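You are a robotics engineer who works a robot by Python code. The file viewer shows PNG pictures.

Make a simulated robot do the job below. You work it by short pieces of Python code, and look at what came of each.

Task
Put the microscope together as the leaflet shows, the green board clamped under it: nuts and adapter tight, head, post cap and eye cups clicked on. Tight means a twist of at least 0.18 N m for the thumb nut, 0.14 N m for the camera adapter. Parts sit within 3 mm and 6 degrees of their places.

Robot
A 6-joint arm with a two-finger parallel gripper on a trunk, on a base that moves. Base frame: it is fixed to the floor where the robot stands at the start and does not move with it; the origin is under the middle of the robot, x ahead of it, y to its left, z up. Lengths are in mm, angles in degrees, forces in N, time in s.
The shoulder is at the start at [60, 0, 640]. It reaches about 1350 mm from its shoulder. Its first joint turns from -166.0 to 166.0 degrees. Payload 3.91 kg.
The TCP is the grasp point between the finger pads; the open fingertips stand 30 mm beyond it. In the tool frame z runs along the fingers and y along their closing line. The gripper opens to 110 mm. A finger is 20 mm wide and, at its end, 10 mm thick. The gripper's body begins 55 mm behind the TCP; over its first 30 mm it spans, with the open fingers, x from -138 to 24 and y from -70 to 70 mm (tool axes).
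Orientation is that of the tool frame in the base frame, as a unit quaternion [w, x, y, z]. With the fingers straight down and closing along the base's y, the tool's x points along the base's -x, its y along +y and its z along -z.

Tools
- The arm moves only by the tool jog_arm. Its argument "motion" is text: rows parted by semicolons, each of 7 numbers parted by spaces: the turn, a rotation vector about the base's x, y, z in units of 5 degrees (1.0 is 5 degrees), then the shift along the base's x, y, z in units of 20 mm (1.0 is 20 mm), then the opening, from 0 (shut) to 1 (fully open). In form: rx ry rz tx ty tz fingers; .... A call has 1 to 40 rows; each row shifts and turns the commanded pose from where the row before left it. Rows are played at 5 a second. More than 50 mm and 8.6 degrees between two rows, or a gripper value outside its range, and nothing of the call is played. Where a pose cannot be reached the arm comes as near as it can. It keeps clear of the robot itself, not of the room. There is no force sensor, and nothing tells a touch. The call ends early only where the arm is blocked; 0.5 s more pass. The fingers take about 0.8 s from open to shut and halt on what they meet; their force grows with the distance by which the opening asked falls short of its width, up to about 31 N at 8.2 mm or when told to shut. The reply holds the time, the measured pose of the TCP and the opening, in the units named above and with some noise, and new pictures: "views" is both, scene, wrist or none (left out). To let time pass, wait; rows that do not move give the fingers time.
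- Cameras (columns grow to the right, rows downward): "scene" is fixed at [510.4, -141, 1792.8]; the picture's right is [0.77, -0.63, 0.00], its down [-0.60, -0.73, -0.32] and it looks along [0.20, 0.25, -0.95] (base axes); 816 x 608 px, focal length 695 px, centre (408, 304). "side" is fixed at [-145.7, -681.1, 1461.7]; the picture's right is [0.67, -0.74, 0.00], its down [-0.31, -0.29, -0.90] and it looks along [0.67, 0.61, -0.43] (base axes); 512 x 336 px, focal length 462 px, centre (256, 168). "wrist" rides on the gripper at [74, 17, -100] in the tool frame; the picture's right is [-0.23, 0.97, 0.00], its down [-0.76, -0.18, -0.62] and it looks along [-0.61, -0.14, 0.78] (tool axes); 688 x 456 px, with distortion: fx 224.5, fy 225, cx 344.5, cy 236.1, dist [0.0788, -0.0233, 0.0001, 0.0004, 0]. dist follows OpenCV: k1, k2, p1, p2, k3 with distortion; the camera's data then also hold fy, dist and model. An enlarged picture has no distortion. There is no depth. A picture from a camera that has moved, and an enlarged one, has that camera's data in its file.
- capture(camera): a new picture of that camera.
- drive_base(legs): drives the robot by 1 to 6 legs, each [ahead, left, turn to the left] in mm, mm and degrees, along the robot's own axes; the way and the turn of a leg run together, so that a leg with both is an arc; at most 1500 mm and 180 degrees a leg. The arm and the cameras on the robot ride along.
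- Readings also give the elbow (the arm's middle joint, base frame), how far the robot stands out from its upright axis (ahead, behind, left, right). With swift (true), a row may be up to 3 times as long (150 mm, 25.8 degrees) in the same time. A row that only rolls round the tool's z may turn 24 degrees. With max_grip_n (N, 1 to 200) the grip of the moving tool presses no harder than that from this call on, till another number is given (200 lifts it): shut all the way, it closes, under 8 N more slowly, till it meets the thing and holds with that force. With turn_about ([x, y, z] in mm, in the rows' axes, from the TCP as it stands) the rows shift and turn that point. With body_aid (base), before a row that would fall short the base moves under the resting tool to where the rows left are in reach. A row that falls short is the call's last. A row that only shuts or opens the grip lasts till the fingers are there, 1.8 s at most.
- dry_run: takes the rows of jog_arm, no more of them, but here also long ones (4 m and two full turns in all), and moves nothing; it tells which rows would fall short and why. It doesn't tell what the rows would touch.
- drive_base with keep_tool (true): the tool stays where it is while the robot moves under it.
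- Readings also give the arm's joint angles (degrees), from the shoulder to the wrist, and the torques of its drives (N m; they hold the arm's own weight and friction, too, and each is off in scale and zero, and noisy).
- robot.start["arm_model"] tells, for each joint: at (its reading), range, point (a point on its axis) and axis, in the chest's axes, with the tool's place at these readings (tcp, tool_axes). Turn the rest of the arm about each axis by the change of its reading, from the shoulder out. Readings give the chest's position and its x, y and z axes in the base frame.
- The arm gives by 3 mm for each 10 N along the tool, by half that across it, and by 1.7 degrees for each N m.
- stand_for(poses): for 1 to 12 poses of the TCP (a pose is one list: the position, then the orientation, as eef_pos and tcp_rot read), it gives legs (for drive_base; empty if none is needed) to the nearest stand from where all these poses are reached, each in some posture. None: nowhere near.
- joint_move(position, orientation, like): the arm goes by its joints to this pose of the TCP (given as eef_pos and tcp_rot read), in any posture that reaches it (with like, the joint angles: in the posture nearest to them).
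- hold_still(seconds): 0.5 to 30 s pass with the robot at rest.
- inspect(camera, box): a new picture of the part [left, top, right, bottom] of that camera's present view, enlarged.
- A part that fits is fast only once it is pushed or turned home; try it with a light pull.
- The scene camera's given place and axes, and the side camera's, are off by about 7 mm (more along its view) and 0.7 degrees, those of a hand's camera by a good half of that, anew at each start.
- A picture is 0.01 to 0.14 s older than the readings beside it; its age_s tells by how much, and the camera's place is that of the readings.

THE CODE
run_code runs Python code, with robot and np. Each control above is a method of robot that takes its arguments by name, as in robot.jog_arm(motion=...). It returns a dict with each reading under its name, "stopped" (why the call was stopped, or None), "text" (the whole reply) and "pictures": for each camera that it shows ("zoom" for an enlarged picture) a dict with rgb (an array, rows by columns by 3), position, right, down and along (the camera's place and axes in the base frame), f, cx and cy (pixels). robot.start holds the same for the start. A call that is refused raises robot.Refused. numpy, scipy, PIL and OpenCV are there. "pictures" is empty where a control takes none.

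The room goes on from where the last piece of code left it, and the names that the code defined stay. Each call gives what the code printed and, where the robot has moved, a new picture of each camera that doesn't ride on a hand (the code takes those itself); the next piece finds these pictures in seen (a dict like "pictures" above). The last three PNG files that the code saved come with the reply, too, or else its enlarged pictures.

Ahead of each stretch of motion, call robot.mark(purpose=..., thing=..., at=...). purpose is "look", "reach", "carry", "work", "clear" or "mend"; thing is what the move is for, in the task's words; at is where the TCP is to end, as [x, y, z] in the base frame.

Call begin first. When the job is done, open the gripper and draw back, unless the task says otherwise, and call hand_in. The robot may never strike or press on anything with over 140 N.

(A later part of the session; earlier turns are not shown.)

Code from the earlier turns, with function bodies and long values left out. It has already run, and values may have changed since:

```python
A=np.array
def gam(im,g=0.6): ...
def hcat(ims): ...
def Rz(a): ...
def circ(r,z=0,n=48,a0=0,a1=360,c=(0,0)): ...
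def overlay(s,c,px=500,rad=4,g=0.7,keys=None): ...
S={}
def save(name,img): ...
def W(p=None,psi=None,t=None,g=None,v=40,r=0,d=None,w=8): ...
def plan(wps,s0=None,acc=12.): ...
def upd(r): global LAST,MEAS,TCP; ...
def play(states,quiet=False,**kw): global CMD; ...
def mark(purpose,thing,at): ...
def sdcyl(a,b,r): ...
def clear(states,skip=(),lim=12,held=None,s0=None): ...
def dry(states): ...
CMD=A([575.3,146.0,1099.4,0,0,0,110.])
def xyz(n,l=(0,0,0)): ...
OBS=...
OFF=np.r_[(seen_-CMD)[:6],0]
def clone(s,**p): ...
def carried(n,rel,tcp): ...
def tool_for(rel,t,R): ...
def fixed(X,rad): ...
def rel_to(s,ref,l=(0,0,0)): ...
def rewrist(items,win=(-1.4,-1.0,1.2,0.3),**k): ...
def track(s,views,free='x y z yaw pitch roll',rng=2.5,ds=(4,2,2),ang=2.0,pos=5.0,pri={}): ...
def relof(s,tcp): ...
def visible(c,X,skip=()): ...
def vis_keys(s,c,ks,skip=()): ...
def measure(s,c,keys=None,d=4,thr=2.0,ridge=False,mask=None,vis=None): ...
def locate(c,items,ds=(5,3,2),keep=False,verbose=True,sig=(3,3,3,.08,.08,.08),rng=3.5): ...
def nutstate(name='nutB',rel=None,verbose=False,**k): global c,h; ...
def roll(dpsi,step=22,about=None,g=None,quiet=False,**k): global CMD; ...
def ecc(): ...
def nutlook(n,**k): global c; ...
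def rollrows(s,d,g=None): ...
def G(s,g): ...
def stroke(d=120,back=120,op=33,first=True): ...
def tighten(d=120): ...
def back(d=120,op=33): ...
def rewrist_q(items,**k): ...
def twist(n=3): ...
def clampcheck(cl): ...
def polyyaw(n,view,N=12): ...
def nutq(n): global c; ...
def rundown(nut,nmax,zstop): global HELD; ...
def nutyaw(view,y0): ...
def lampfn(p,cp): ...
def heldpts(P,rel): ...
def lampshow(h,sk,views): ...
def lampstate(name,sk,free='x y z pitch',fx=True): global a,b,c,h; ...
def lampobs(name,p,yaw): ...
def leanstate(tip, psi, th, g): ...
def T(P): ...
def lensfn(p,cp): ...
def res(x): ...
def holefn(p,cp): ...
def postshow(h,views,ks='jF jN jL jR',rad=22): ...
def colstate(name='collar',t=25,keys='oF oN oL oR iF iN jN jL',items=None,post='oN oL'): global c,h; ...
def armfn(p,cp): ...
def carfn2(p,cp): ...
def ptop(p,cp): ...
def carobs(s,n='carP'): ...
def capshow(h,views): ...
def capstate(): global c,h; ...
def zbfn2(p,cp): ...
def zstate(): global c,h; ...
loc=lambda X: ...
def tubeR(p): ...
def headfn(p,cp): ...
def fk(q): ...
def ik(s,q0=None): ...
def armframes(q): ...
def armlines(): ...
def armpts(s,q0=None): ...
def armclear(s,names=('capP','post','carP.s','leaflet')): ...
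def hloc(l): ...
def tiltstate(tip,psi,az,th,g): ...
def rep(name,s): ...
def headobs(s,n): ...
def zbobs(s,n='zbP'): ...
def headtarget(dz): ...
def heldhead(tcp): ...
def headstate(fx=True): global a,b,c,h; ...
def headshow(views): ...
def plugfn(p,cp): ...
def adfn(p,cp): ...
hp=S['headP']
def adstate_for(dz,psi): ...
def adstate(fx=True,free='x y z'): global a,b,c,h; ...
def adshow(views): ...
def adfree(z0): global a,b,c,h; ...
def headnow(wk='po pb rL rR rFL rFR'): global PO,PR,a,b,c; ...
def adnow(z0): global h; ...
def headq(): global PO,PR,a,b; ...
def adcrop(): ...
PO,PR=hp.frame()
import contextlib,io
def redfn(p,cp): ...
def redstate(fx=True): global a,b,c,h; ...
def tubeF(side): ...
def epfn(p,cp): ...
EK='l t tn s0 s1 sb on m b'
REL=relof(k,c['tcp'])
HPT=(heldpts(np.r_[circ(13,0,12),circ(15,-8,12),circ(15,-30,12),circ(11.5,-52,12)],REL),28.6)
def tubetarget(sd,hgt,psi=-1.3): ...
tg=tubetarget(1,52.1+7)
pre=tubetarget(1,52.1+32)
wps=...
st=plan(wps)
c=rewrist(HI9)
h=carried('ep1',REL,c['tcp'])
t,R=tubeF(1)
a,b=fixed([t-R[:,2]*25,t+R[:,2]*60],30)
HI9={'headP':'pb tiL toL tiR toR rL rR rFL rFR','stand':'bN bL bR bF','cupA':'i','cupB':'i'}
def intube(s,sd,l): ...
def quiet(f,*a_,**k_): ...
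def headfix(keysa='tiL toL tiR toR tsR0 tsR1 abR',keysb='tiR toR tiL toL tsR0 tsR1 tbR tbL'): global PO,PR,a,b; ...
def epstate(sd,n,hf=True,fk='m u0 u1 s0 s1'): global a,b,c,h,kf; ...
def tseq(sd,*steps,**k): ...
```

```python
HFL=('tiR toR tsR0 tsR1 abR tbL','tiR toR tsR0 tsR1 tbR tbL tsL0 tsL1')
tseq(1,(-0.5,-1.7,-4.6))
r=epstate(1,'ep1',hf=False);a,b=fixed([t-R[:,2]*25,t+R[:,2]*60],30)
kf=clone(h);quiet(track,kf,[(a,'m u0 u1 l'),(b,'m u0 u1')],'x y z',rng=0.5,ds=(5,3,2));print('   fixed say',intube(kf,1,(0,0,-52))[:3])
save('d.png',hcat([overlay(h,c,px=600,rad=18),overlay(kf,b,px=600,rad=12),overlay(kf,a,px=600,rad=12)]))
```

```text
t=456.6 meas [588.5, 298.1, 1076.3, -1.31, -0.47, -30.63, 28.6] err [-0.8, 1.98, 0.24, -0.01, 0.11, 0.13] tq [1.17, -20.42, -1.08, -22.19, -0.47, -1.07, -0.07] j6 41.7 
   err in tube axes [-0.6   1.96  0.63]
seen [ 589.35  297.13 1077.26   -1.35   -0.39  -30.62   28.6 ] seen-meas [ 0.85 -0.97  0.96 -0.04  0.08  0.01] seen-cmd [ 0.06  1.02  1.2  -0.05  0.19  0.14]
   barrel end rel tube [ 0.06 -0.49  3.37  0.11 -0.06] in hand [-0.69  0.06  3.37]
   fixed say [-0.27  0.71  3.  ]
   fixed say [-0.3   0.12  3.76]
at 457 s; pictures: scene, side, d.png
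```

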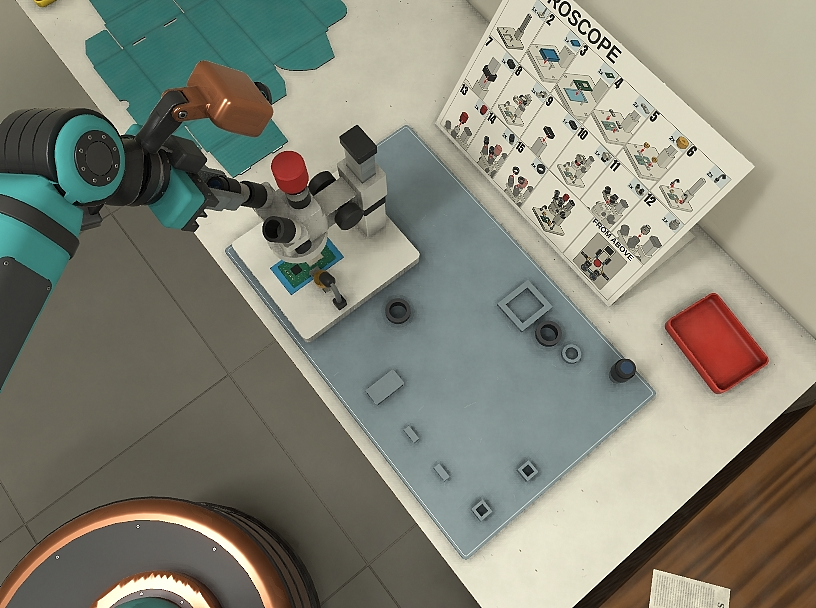

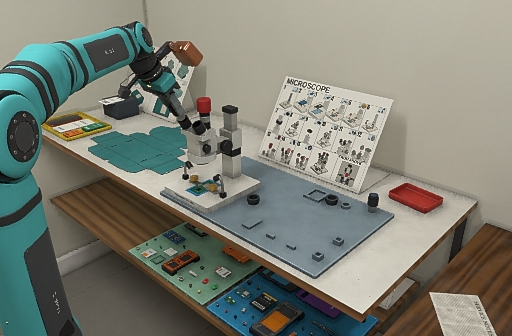

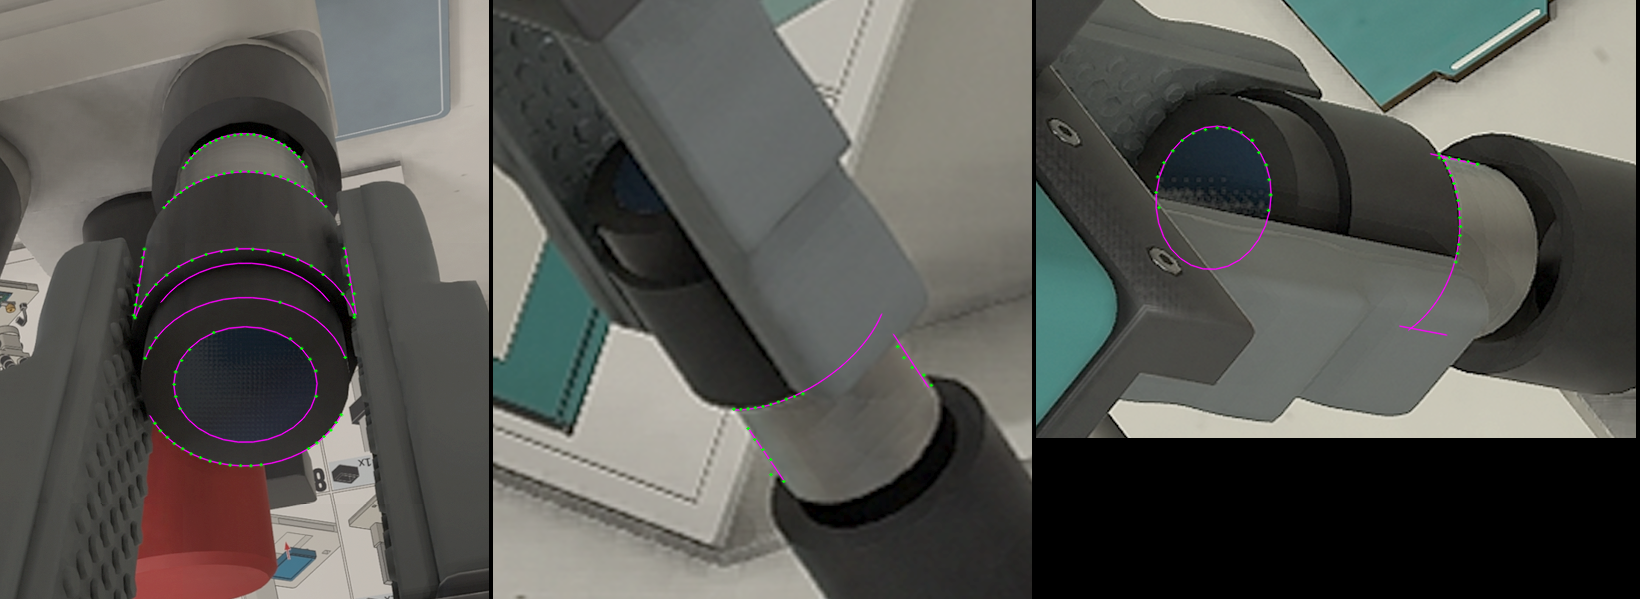

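```python
def epstate(sd,n,hf=None):
    global c,h,a,b,kf
    headfix(*(hf or HFL))
    c=rewrist(HI9,verbose=False);h=carried(n,REL,c['tcp']);quiet(track,h,[(c,EK if intube(h,sd,(0,0,-52))[2]>0.5 else EK[:-2])],'x y z pitch roll',rng=0,ds=(5,3,2),pri=dict(z=0.5,pitch=0.5,roll=0.5))
    r=intube(h,sd,(0,0,-52));print('   barrel end rel tube',r,'in hand',relof(h,c['tcp'])[0].round(2))
    kf=clone(h);quiet(track,kf,[(a,'m u0 u1 l' if r[2]>-1 else 'm l s0 s1'),(b,'m u0 u1' if r[2]>-1 else 'm s0 s1')],'x y z',rng=0.5,ds=(5,3,2));print('   fixed say',intube(kf,sd,(0,0,-52))[:3])
    return r
tseq(1,(0.1,0.25,-2.5),(0,0,-4))
r=epstate(1,'ep1')
save('d.png',hcat([overlay(h,c,px=600,rad=18),overlay(kf,b,px=600,rad=12),overlay(kf,a,px=600,rad=12)]))
```

```text
t=457.5 meas [592.2, 297.4, 1070.8, -1.31, -0.35, -30.74, 28.6] err [-0.49, 1.11, 0.29, -0.01, 0.23, 0.02] tq [0.91, -20.23, 0.34, -21.15, -0.49, -0.93, -0.08] j6 41.7 
   err in tube axes [-0.3   1.09  0.51]
   head [ 18.45   0.67 207.2   -0.24  -0.86   0.03]
seen [ 592.55  296.92 1071.42   -1.3    -0.32  -30.66   28.6 ] seen-meas [ 0.35 -0.48  0.62  0.    0.03  0.08] seen-cmd [-0.15  0.63  0.9  -0.    0.25  0.1 ]
   barrel end rel tube [-0.26 -0.64 -3.29  0.26  0.06] in hand [-0.72  0.08  3.38]
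   fixed say [-0.59 -0.19 -2.69]
at 457 s; pictures: scene, side, d.png
```

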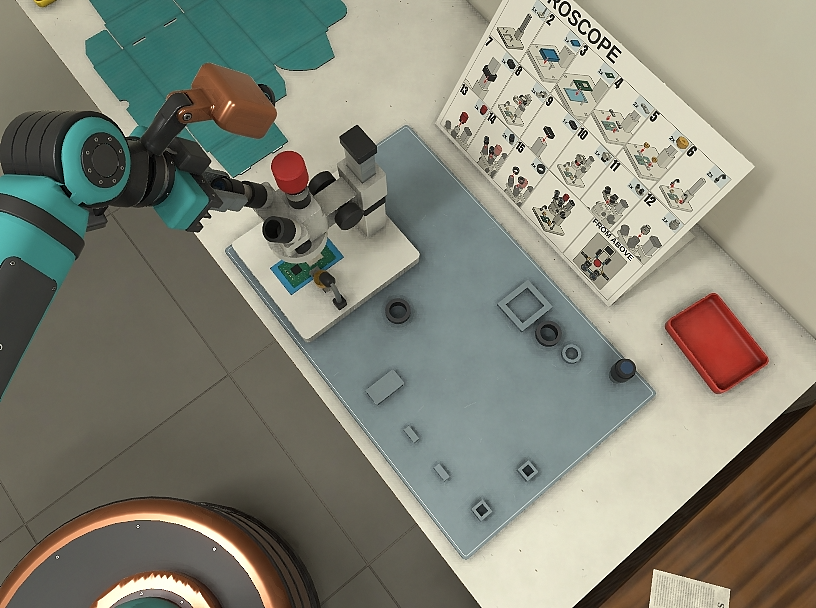

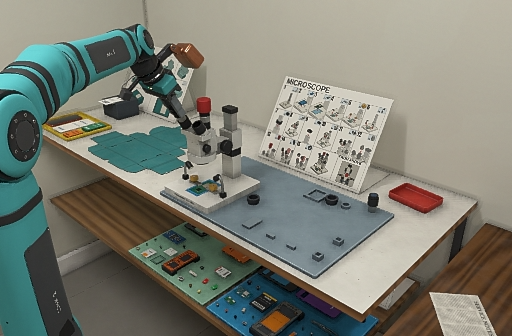

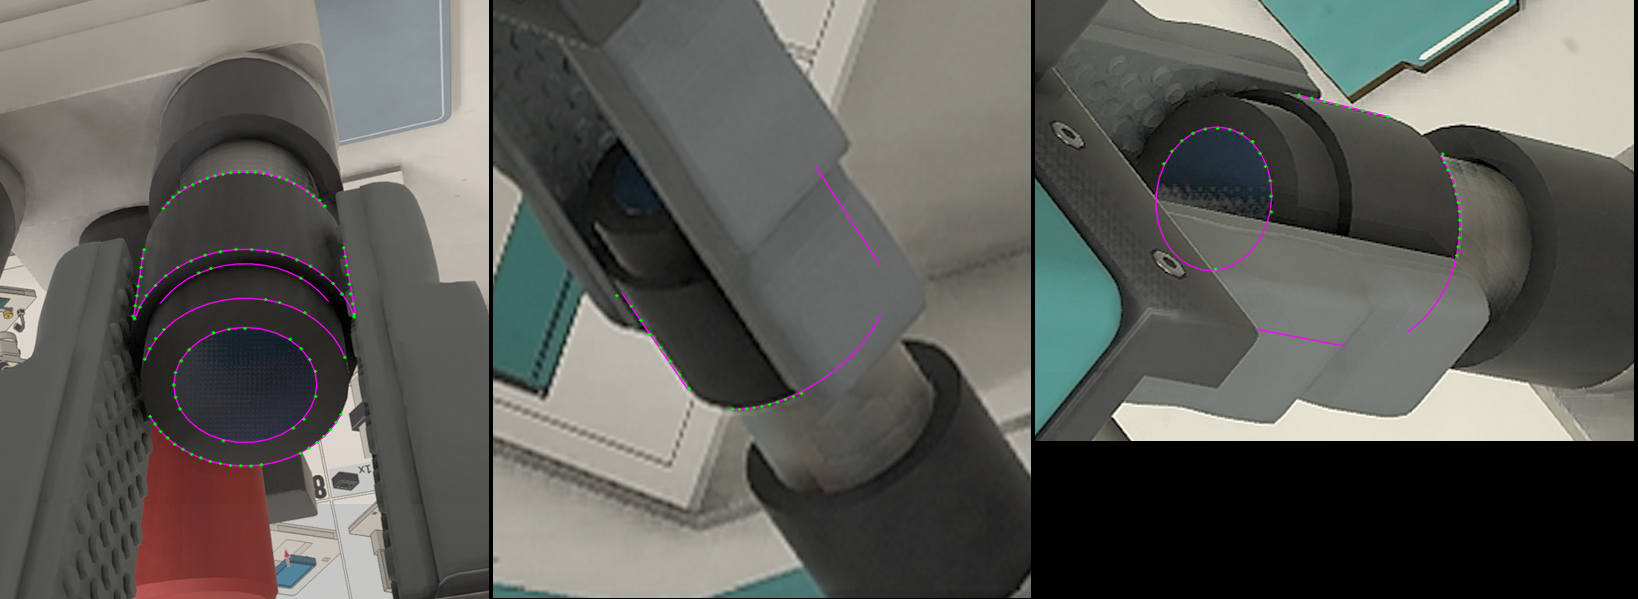

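```python
tseq(1,(0.3,0.35,-5),(0,0,-7),(0,0,-5.5),(0,0,-2.5))
r=epstate(1,'ep1')
save('d.png',hcat([overlay(h,c,px=600,rad=18),overlay(kf,b,px=600,rad=12),overlay(kf,a,px=600,rad=12)]))
```

```text
t=458.6 meas [601.3, 297.2, 1055.0, -1.31, -0.47, -30.85, 28.6] err [-1.82, 0.77, 1.56, -0.01, 0.11, -0.09] tq [1.25, -18.18, -0.27, -19.91, 0.11, -0.53, -0.08] j6 42.0 
   err in tube axes [-0.79  0.73  2.28]
   head [ 18.4    0.65 207.17  -0.26  -0.88   0.03]
seen [ 602.18  296.89 1054.59   -1.32   -0.36  -30.88   28.6 ] seen-meas [ 0.88 -0.31 -0.41 -0.02  0.11 -0.04] seen-cmd [-0.95  0.46  1.15 -0.02  0.22 -0.13]
   barrel end rel tube [ -0.3   -0.42 -22.63   0.09  -0.03] in hand [-0.72  0.07  3.35]
   fixed say [ -0.24  -0.44 -23.04]
at 459 s; pictures: scene, side, d.png
```

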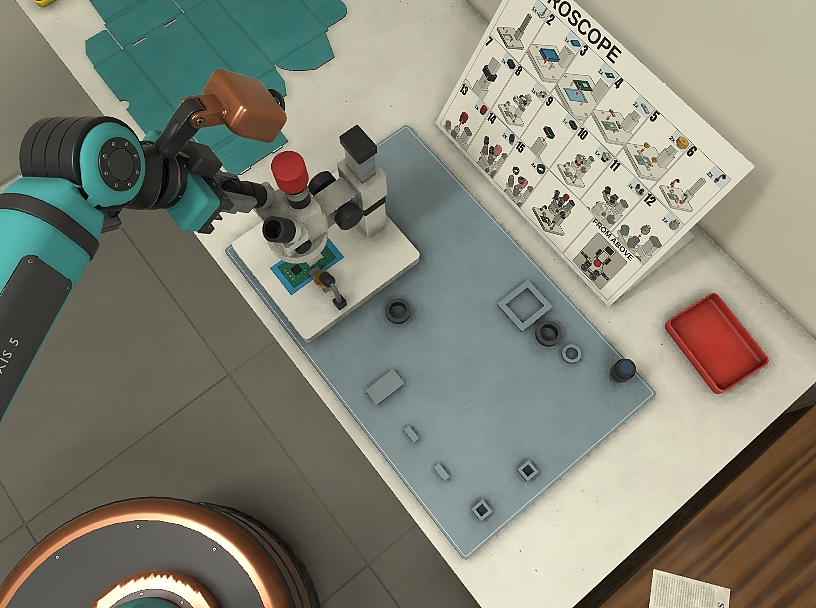

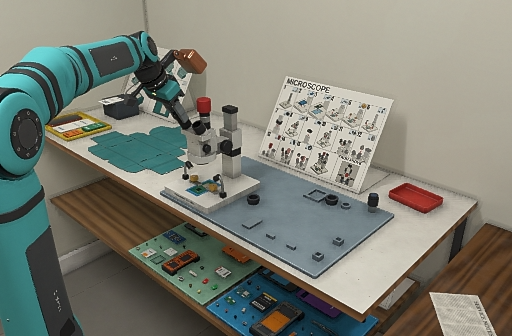

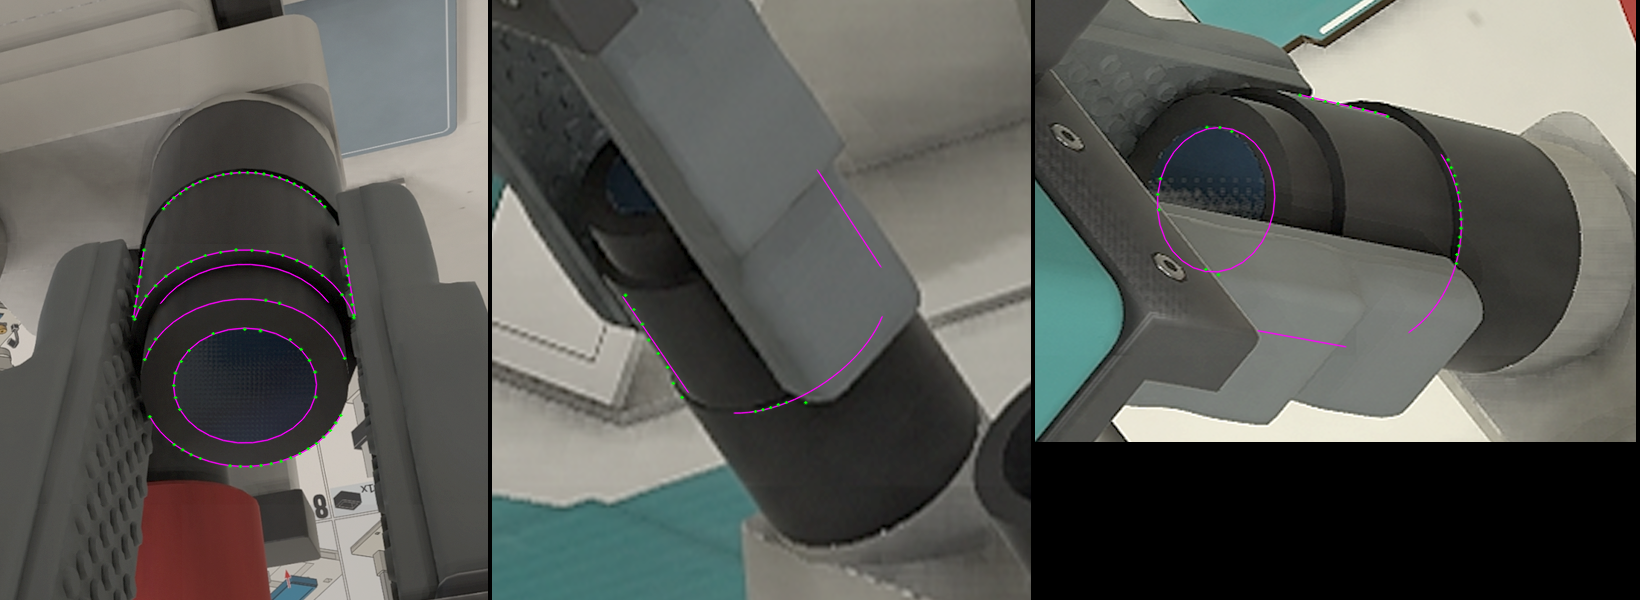

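```python
tL,RL=tubeF(1);u=RL[:,2]
S['epL']=clone(h);OBS['epL']=sdcyl(tL,tL+u*21.5,15);OBS['epL.t']=sdcyl(tL,tL+u*29.5,13)
e2=xyz('ep2');s0=G(CMD,42)
wps=[W(CMD[:3]+u*52,CMD[3],CMD[4:6],g=46,r=12),W([640,110,1100],-6,(-0.3,-20),g=50,r=70),W([e2[0],e2[1],990],-14,(0,0),g=50,r=70),W([e2[0],e2[1],882],-14,(0,0),g=50)]
st=plan(wps,s0);print(np.array(st).round(0));clear(st,lim=45,s0=s0)
e=st[-1].copy();e[2]=844;clear([e],lim=60,s0=st[-1]);print(armclear(e,('leaflet',)))
```

```text
[[ 596.  297. 1065.   -1.   -1.  -31.   43.]
 [ 583.  297. 1087.   -1.   -1.  -31.   45.]
 [ 586.  270. 1098.   -2.   -1.  -29.   47.]
 [ 599.  233. 1099.   -3.   -0.  -27.   47.]
 [ 611.  196. 1099.   -4.   -0.  -25.   48.]
 [ 624.  159. 1099.   -5.   -0.  -23.   49.]
 [ 641.  124. 1096.   -6.   -0.  -21.   50.]
 [ 662.   91. 1090.   -7.   -0.  -19.   50.]
 [ 686.   62. 1081.   -7.   -0.  -16.   50.]
 [ 712.   35. 1070.   -8.   -0.  -15.   50.]
 [ 738.    8. 1059.   -9.   -0.  -13.   50.]
 [ 763.  -19. 1048.  -10.   -0.  -11.   50.]
 [ 789.  -47. 1037.  -11.   -0.   -9.   50.]
 [ 815.  -74. 1026.  -11.   -0.   -7.   50.]
 [ 841. -101. 1015.  -12.   -0.   -5.   50.]
 [ 867. -128. 1003.  -13.   -0.   -3.   50.]
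 [ 889. -151.  982.  -14.   -0.   -1.   50.]
 [ 901. -163.  948.  -14.   -0.   -0.   50.]
 [ 901. -164.  914.  -14.    0.    0.   50.]
 [ 901. -164.  892.  -14.    0.    0.   50.]
 [ 901. -164.  882.  -14.    0.    0.   50.]]
clearance: fing-epL 5.2@[601, 296, 1057, -1], fing-epL.t 7.2@[601, 296, 1057, -1], fing-headP.tL 7.3@[601, 296, 1057, -1], fing-headP.tR 15.3@[601, 296, 1057, -1], fing-ep2 15.5@[901, -164, 882, -14], fing-redP 28.0@[603, 220, 1099, -3], fing-headP.bar 34.5@[601, 296, 1057, -1], fing-redP.n 34.8@[601, 296, 1057, -1], fing-adpP.b 35.0@[601, 296, 1057, -1], fing-headP.box 36.4@[601, 296, 1057, -1], fing-adpP.s 39.6@[601, 296, 1057, -1], fing-headP.port 41.2@[601, 296, 1057, -1]
clearance: fing-ep2 9.9@[901, -164, 869, -14], fing-mat 26.1@[901, -164, 844, -14], body-ep2 58.9@[901, -164, 844, -14], box-ep2 59.6@[901, -164, 844, -14]
({'leaflet': 159.0}, array([11., 27.,  0., 77.,  0., 75.,  3.]))
at 459 s; pictures: none, as the robot has not moved
```

```python
HELD=None
mark('clear','eyepiece',CMD[:3]+u*52)
e=G(CMD,43);e[:3]+=u*1.0;play([e],True)
wps=[W(CMD[:3]+u*54,CMD[3],CMD[4:6],g=46,r=10),W([640,110,1100],-6,(-0.3,-20),g=50,r=70),W([e2[0],e2[1],990],-14,(0,0),g=50,r=70),W([e2[0],e2[1],882],-14,(0,0),g=50)]
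st=plan(wps);clear(st,lim=12)
mark('reach','eyepiece',[e2[0],e2[1],844])
play(st)
c=rewrist({'ep2':'l t tn m','cupB':'i o','cupA':'i o'})
k=clone(S['ep2']);track(k,[(c,EK)],'x y',rng=2,ds=(6,3,2));print(relof(k,c['tcp'])[0],OFF)
a,b=fixed([PO+[-100,0,-40],PO+[15,0,70],PO+[-100,0,70]],40)
save('c.png',hcat([overlay(k,c,px=600,g=0.5),gam(a['rgb'],0.7)]))
```

```text
clearance: fing-epL 5.7@[600, 296, 1058, -1], fing-epL.t 7.7@[600, 296, 1058, -1], fing-headP.tL 8.4@[600, 296, 1058, -1]
t=464.7 meas [902.9, -165.2, 881.2, -14.14, -0.01, -0.11, 49.8] err [1.59, -1.25, -0.8, -0.14, -0.01, -0.11] tq [0.08, -53.43, -0.23, -21.36, 0.15, -0.51, -0.02] j6 3.0 
view k [-0.77  0.55 -0.11 -0.03 -0.01 -0.06] sd [0.17 0.16 0.14] ep2:89/0.29 cupB:37/0.30
seen [ 902.53 -165.62  880.94  -14.13    0.11   -0.04   49.8 ] seen-meas [-0.37 -0.42 -0.26  0.    0.13  0.08] seen-cmd [ 1.23 -1.68 -1.06 -0.13  0.11 -0.04]
x=901.30(0.02) y=-163.97(0.02) | wrist:142/0.29
[ 1.60745824  1.22271704 40.80237549] [ 1.22666841 -1.67752983 -1.05861325 -0.13467716  0.11320998 -0.03627565  0.        ]
at 465 s; pictures: scene, side, c.png
```

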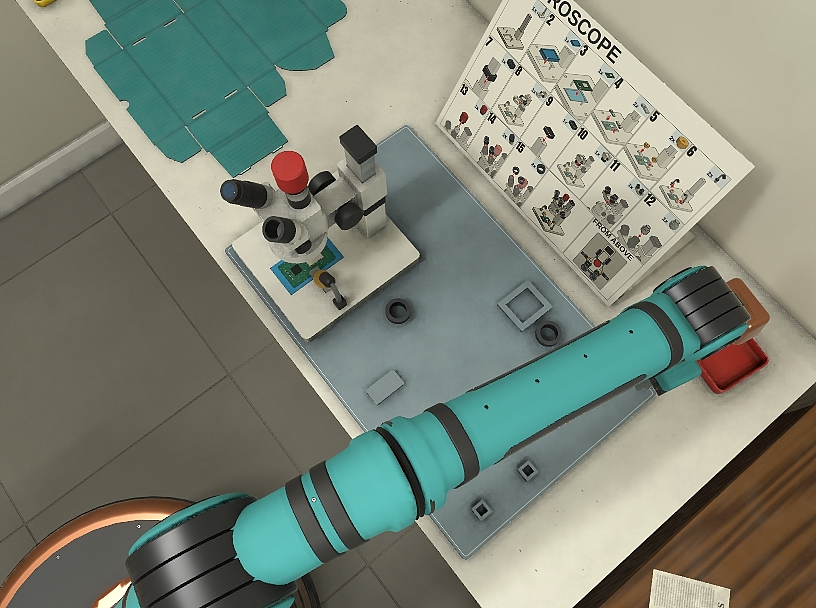

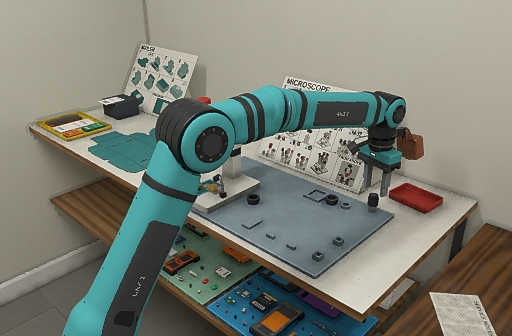

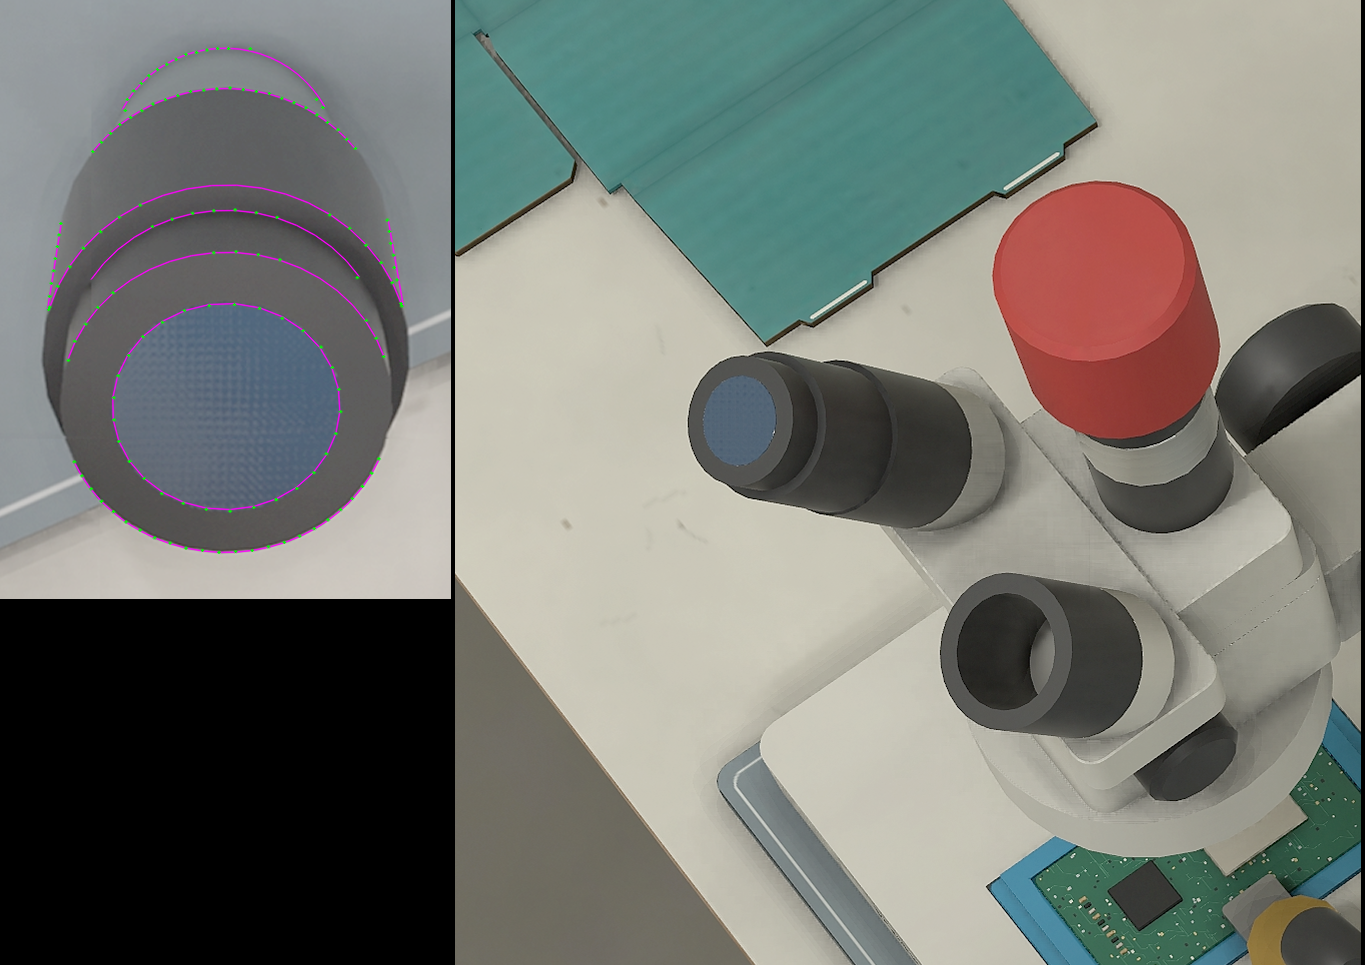

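```python
p=CMD[:3]+[-0.7,1.0,0];p[2]=844.6
st=plan([W(p,-14,(0,0),g=40,v=25)]);play(st)
c=rewrist({'ep2':'l t tn m','cupB':'i o','cupA':'i o'})
k=clone(S['ep2']);track(k,[(c,EK)],'x y z',rng=2,ds=(6,3,2));d=relof(k,c['tcp'])[0];print(d,OFF)
if abs(d[1])<1.2 and abs(d[0])<2.0 and 2.3<d[2]<7:
    play([G(CMD,0)])
    c=rewrist({'cupB':'i o','cupA':'i o'})
    k=clone(S['ep2']);track(k,[(c,EK)],'x y z pitch roll',rng=2,ds=(8,5,3,2));REL=relof(k,c['tcp']);print(REL,OFF)
save('c.png',overlay(k,c,px=600,g=0.6))
```

```text
t=465.8 meas [902.0, -163.4, 844.6, -14.14, 0.11, -0.01, 39.7] err [1.39, -0.45, 0.0, -0.14, 0.11, -0.01] tq [-0.16, -53.16, -0.55, -20.58, 0.3, -0.61, -0.11] j6 3.1 
view k [-0.47  1.09 -1.94 -0.05 -0.01  0.04] sd [0.13 0.14 0.1 ] ep2:85/0.31 cupB:34/0.40
seen [ 902.08 -163.81  844.87  -14.15    0.08   -0.07   39.7 ] seen-meas [ 0.08 -0.41  0.27 -0.01 -0.03 -0.05] seen-cmd [ 1.48 -0.86  0.27 -0.15  0.08 -0.07]
x=901.30(0.04) y=-163.96(0.03) z=840.15(0.08) | wrist:137/0.32
[ 0.72798084 -0.3455755   4.71683826] [ 1.47781136 -0.85937349  0.27064508 -0.14898601  0.08045722 -0.06844748  0.        ]
t=466.3 meas [902.2, -163.4, 844.7, -14.14, 0.11, -0.01, 28.5] err [1.59, -0.45, 0.1, -0.14, 0.11, -0.01] tq [0.1, -54.74, -1.12, -20.71, 0.19, -0.46, -0.13] j6 3.1 
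view k [-0.42  1.29 -1.99 -0.01 -0.   -0.  ] sd [0.19 0.25 0.3 ] cupB:34/0.33
seen [ 902.36 -163.87  844.98  -14.11    0.14    0.04   28.5 ] seen-meas [ 0.16 -0.47  0.28  0.03  0.02  0.05] seen-cmd [ 1.75 -0.92  0.38 -0.11  0.14  0.04]
x=901.76(0.06) y=-163.60(0.03) z=840.27(0.09) pitch=0.22(0.07) roll=-0.21(0.08) | wrist:139/0.40
(array([0.63821436, 0.1067254 , 4.71553452]), array([[-0.96983194,  0.24376921, -0.00160962],
       [ 0.24375395,  0.96981474,  0.00658607],
       [ 0.00316652,  0.00599503, -0.99997702]])) [ 1.75360738 -0.92332387  0.38184144 -0.10875049  0.13516405  0.03562366  0.        ]
at 466 s; pictures: scene, side, c.png
```

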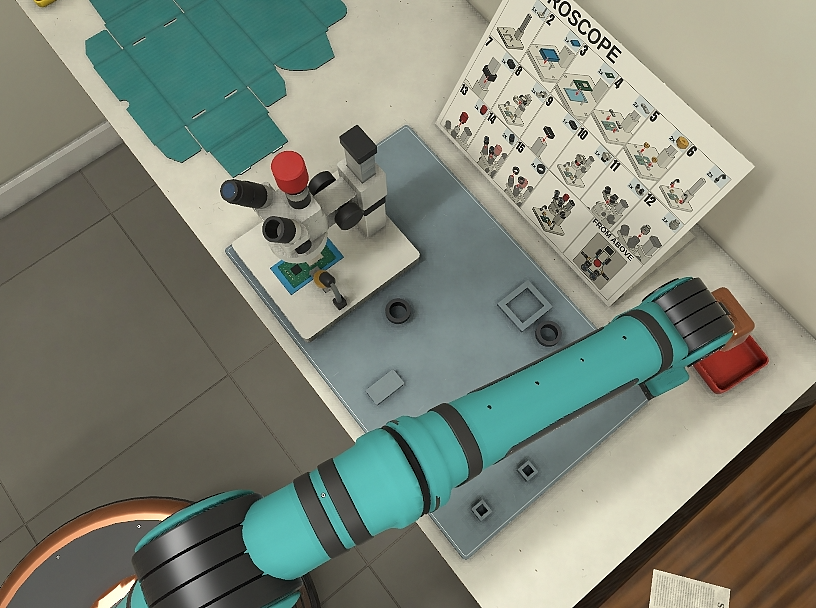

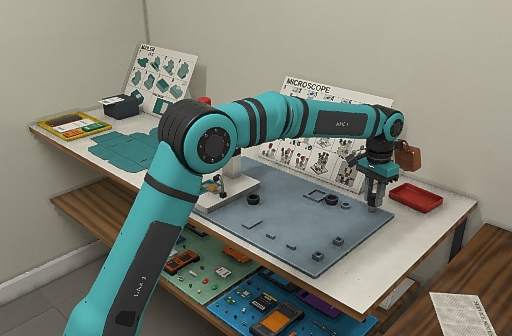

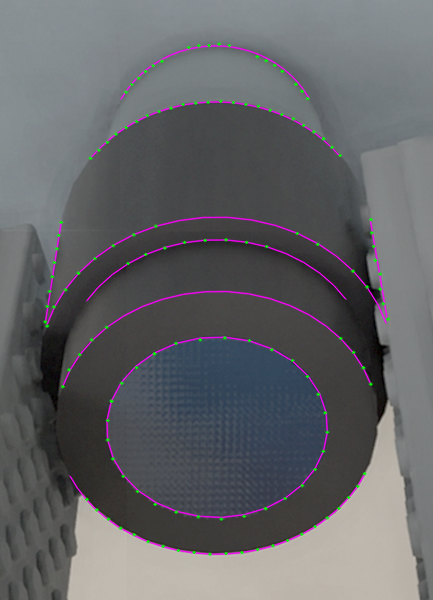

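```python
OBS.pop('ep2',None)
HELD=([0.6,0,19],[30,30,30]);HPT=(heldpts(np.r_[circ(13,0,12),circ(15,-8,12),circ(15,-30,12),circ(11.5,-52,12)],REL),28.6)
tg=tubetarget(-1,52.1+6);pre=tubetarget(-1,52.1+30);print(tg,pre)
wps=[W([CMD[0],CMD[1],950],-14,(0,0),r=60),W([620,120,1090],-3,(-0.4,-25),r=70),W(pre[:3],pre[3],pre[4:6],r=14),W(tg[:3],tg[3],tg[4:6],v=18)]
st=plan(wps);print(np.array(st).round(0)[-8:]);clear(st,lim=30,held=HPT);dry(st)
```

```text
[ 586.89215515  235.68838749 1081.28638307   -1.3          -0.25424078  -30.64767479    0.        ] [ 574.69479219  235.94707066 1101.95417008   -1.3          -0.25424078  -30.64767479    0.        ]
[[ 675.   64. 1062.   -5.   -0.  -20.    0.]
 [ 650.   91. 1075.   -4.   -0.  -22.    0.]
 [ 627.  121. 1085.   -3.   -0.  -25.    0.]
 [ 608.  155. 1093.   -3.   -0.  -27.    0.]
 [ 592.  191. 1097.   -2.   -0.  -28.    0.]
 [ 580.  222. 1101.   -2.   -0.  -30.    0.]
 [ 582.  236. 1090.   -1.   -0.  -31.    0.]
 [ 587.  236. 1081.   -1.   -0.  -31.    0.]]
clearance: held-mat 4.6@[901, -163, 849, -14], held-headP.tR 6.1@[587, 236, 1081, -1], fing-epL.t 24.8@[587, 236, 1081, -1], fing-epL 25.3@[587, 236, 1081, -1]
every row is in reach
at 466 s; pictures: scene, side
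```

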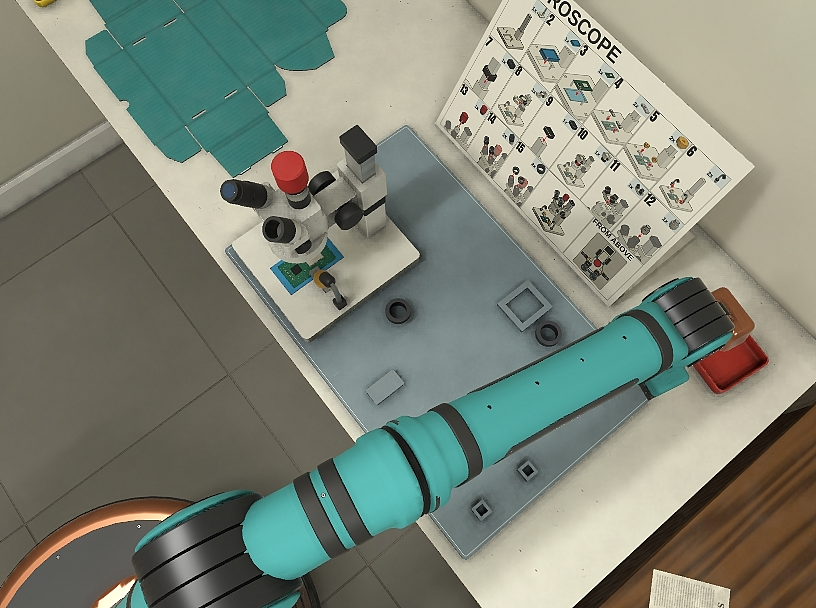

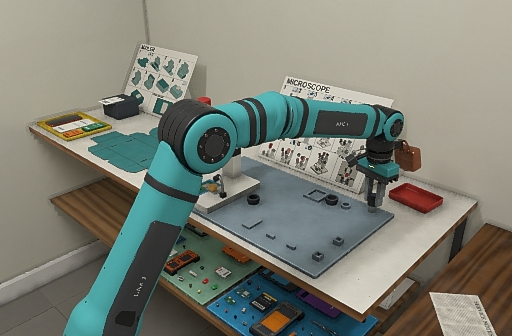

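```python
mark('carry','eyepiece',tubetarget(-1,30)[:3])
play(st)
HI9={'headP':'tiR toR tbR tbL rbN','epL':'l t tn on','stand':'bN bL bR bF','cupA':'i','cupB':'i'}
def headfix(keysa,keysb,free='x y z yaw pitch roll'):
    global a,b,PO,PR
    a,b=fixed([PO+[-100,0,-40],PO+[15,0,70],PO+[-100,0,70]],50)
    quiet(track,hp,[(a,keysa),(b,keysb)],free,rng=0,ds=(6,4,2));PO,PR=hp.frame()
    print('   head',rel_to(hp,S['stand']))
HFR=('tsR0 tsR1 abR tbL tbR pb','tsR0 tsR1 tbR tbL tsL0 pb')
a,b=fixed([PO+[-100,0,-40],PO+[15,0,70],PO+[-100,0,70]],50)
kk=clone(hp);track(kk,[(a,HFR[0]),(b,HFR[1])],'x y z yaw pitch roll',rng=0,ds=(6,4,2));print(rel_to(kk,hp))
ke=clone(S['epL']);track(ke,[(a,'l t tn on s0 s1'),(b,'l t s0 s1')],'x y z',rng=1,ds=(6,4,2));print(intube(ke,1,(0,0,-30)))
save('d.png',hcat([overlay(kk,a,px=700),overlay(kk,b,px=700)]))
S['epL']=ke
c=rewrist(HI9);h=carried('ep2',REL,c['tcp']);track(h,[(c,EK)],'x y z pitch roll',rng=0,ds=(5,3,2),pri=dict(z=0.5,pitch=0.5,roll=0.5))
print(intube(h,-1,(0,0,-52)),relof(h,c['tcp'])[0])
kf=clone(h);quiet(track,kf,[(a,'m u0 u1 l'),(b,'m u0 u1')],'x y z',rng=0.5,ds=(5,3,2));print('   fixed say',intube(kf,-1,(0,0,-52))[:3])
save('e.png',hcat([overlay(h,c,px=600,rad=18),overlay(kf,b,px=600,rad=12),overlay(kf,a,px=600,rad=12)]))
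```

```text
t=471.2 meas [585.0, 237.1, 1079.7, -1.07, -0.17, -30.49, 28.5] err [-1.89, 1.41, -1.59, 0.23, 0.09, 0.16] tq [1.31, -16.56, -0.51, -21.66, -0.32, -1.21, -0.11] j6 35.2 
x=674.18(0.05) y=264.95(0.08) z=1014.98(0.14) yaw=-1.22(0.07) pitch=-0.50(0.13) roll=-0.03(0.12) | scene:92/0.15 side:70/0.08
[ 0.06  0.05 -0.2   0.04  0.38 -0.06]
x=603.90(0.05) y=297.53(0.11) z=1052.45(0.15) | scene:63/0.26 side:49/0.43
[-0.62  0.17  0.    0.09 -0.03]
view k [-0.44  0.55 -1.79  0.02 -0.03 -0.01] sd [0.06 0.08 0.08] headP:86/0.48 epL:84/0.43 stand:17/0.80 cupA:32/0.33 cupB:36/0.26
seen [ 585.33  236.44 1080.09   -1.13   -0.28  -30.61   28.5 ] seen-meas [ 0.33 -0.66  0.39 -0.06 -0.11 -0.12] seen-cmd [-1.56  0.75 -1.2   0.17 -0.03  0.04]
x=587.23(0.10) y=236.53(0.03) z=1075.65(0.05) pitch=-29.63(0.06) roll=-8.21(0.06) | wrist:136/0.35
[-1.88  0.7   5.8  -0.09  0.01] [0.62639504 0.10725162 4.7838347 ]
   fixed say [-1.88  0.96  5.67]
at 471 s; pictures: scene, side, d.png, e.png
```

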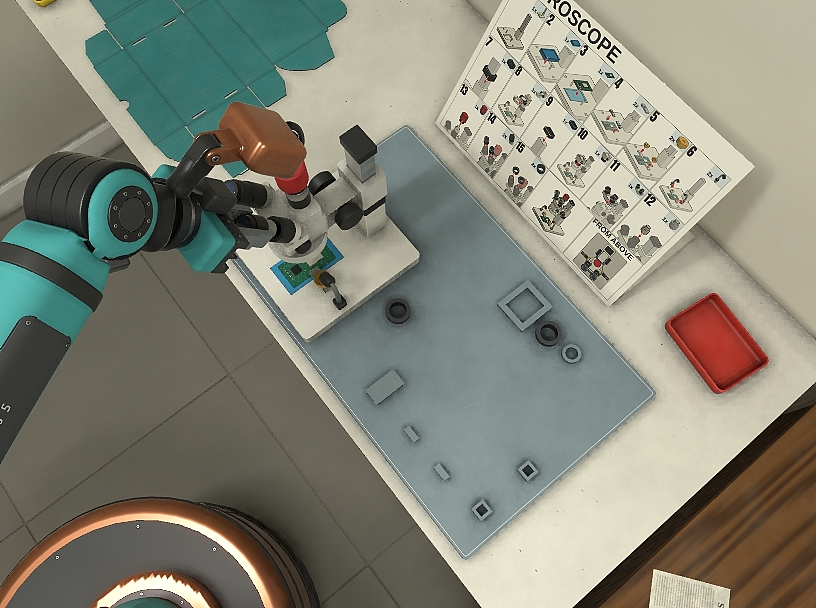

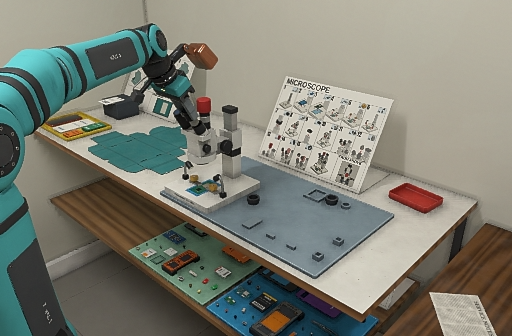

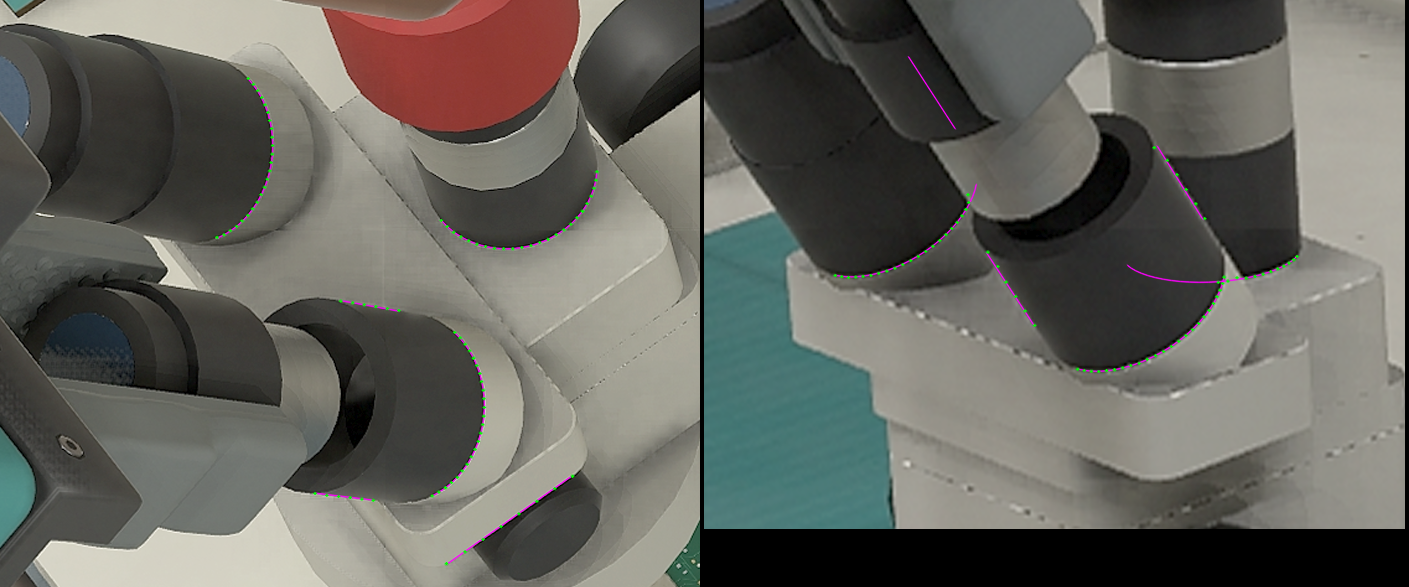

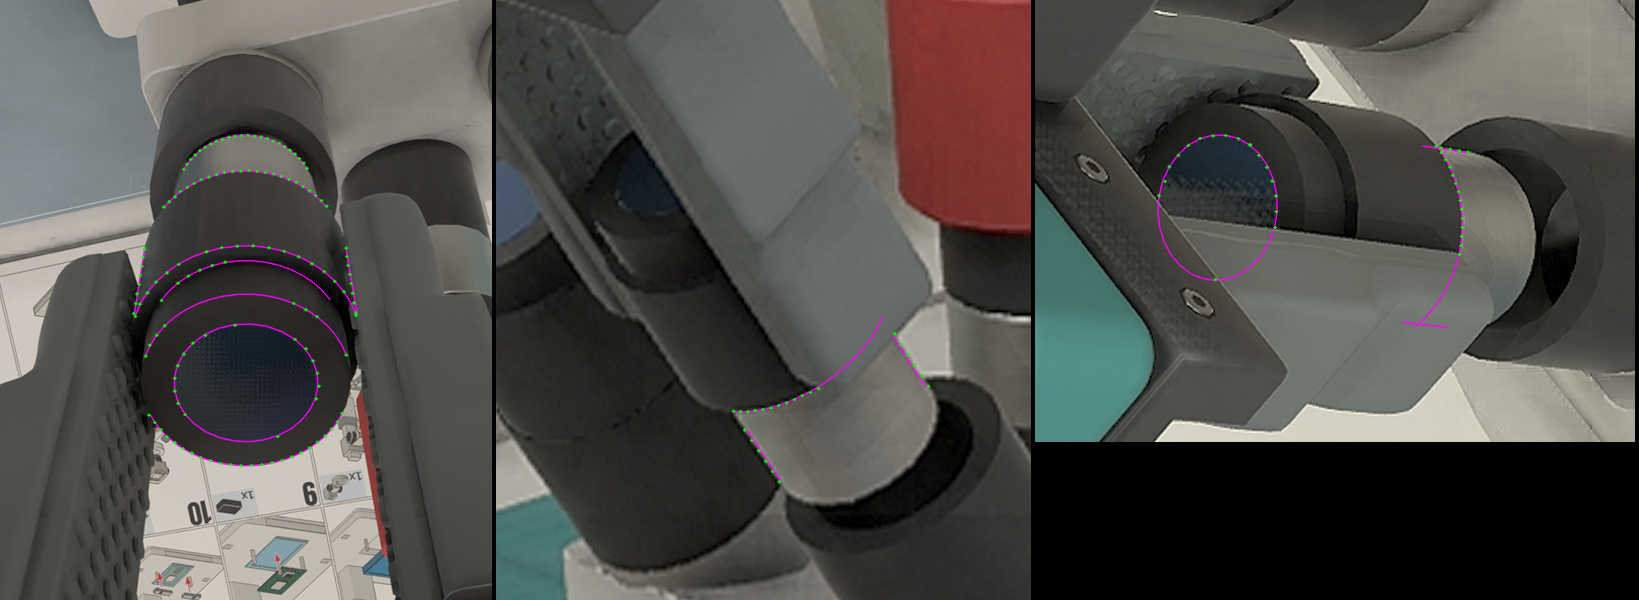

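```python
def epstate(sd,n):
    global c,h,a,b,kf
    a,b=fixed([PO+[-100,0,-40],PO+[15,0,70],PO+[-100,0,70]],50)
    kk=clone(hp);quiet(track,kk,[(a,HFR[0]),(b,HFR[1])],'x y z yaw',rng=0,ds=(6,4,2));print('   head moved',rel_to(kk,hp))
    c=rewrist(HI9,verbose=False);h=carried(n,REL,c['tcp']);quiet(track,h,[(c,EK if intube(h,sd,(0,0,-52))[2]>0.5 else EK[:-2])],'x y z pitch roll',rng=0,ds=(5,3,2),pri=dict(z=0.5,pitch=0.5,roll=0.5))
    r=intube(h,sd,(0,0,-52));print('   barrel end rel tube',r,'in hand',relof(h,c['tcp'])[0].round(2))
    kf=clone(h);quiet(track,kf,[(a,'m u0 u1 l' if r[2]>-1 else 'm l s0 s1'),(b,'m u0 u1' if r[2]>-1 else 'm s0 s1')],'x y z',rng=0.5,ds=(5,3,2));print('   fixed say',intube(kf,sd,(0,0,-52))[:3])
    save('e.png',hcat([overlay(h,c,px=500,rad=18),overlay(kf,b,px=500,rad=12),overlay(kf,a,px=500,rad=12)]))
    return r
tseq(-1,(1.6,-0.75,-3.2))
r=epstate(-1,'ep2')
```

```text
t=471.8 meas [588.9, 234.6, 1079.1, -1.19, -0.32, -30.49, 28.5] err [-0.98, -0.27, -0.24, 0.11, -0.06, 0.16] tq [0.07, -17.67, -0.32, -21.89, -0.43, -1.12, -0.07] j6 34.9 
   err in tube axes [-0.96 -0.29  0.29]
   head moved [ 0.03 -0.03  0.1  -0.02 -0.   -0.  ]
seen [ 589.15  234.86 1079.3    -1.18   -0.31  -30.58   28.5 ] seen-meas [ 0.25  0.26  0.2   0.01  0.01 -0.09] seen-cmd [-0.73 -0.02 -0.04  0.12 -0.05  0.07]
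   barrel end rel tube [ 1.03 -0.8   3.16 -0.08  0.01] in hand [0.62 0.1  4.8 ]
   fixed say [ 1.03 -0.54  3.05]
at 472 s; pictures: scene, side, e.png
```

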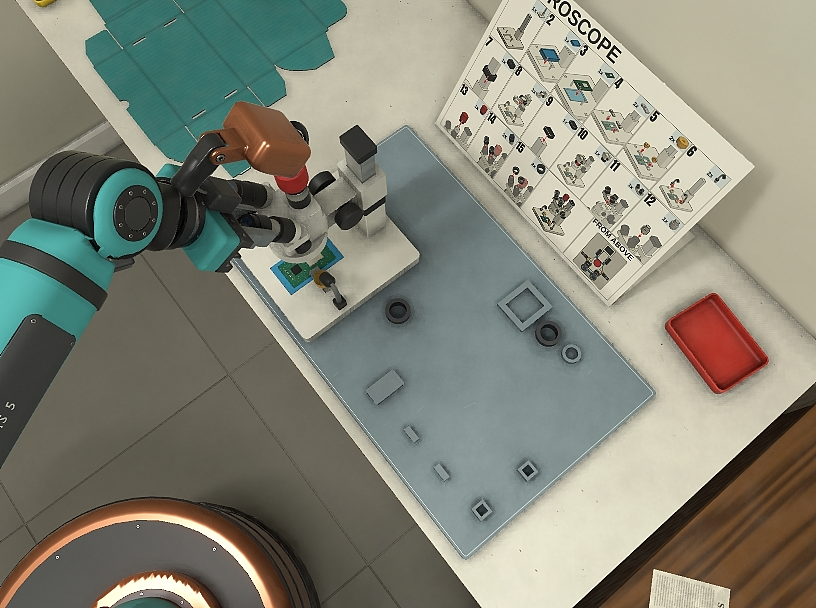

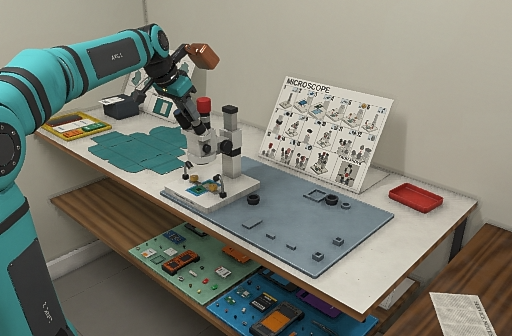

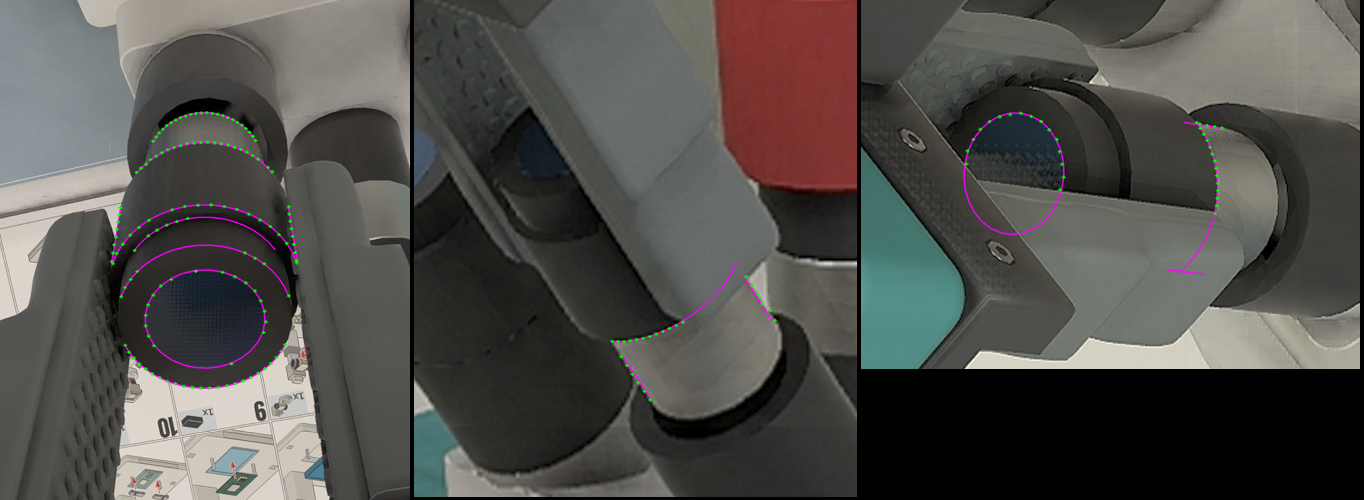

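```python
tseq(-1,(-1.1,0.6,-1.8),(0,0,-4.3))
r=epstate(-1,'ep2')
```

```text
t=472.6 meas [592.8, 236.0, 1073.1, -1.19, -0.43, -30.6, 28.5] err [0.75, 0.57, -0.43, 0.11, -0.18, 0.05] tq [0.53, -17.23, -0.69, -22.0, -0.26, -1.14, -0.21] j6 35.0 
   err in tube axes [ 0.42  0.59 -0.75]
   head moved [ 0.03 -0.03  0.1  -0.02 -0.   -0.  ]
seen [ 591.92  235.93 1073.34   -1.12   -0.31  -30.59   28.5 ] seen-meas [-0.88 -0.07  0.24  0.07  0.13  0.01] seen-cmd [-0.12  0.5  -0.19  0.18 -0.05  0.06]
   barrel end rel tube [ 0.2   0.27 -3.38  0.15  0.09] in hand [0.58 0.11 4.8 ]
   fixed say [ 0.18  0.39 -3.47]
at 473 s; pictures: scene, side, e.png
```

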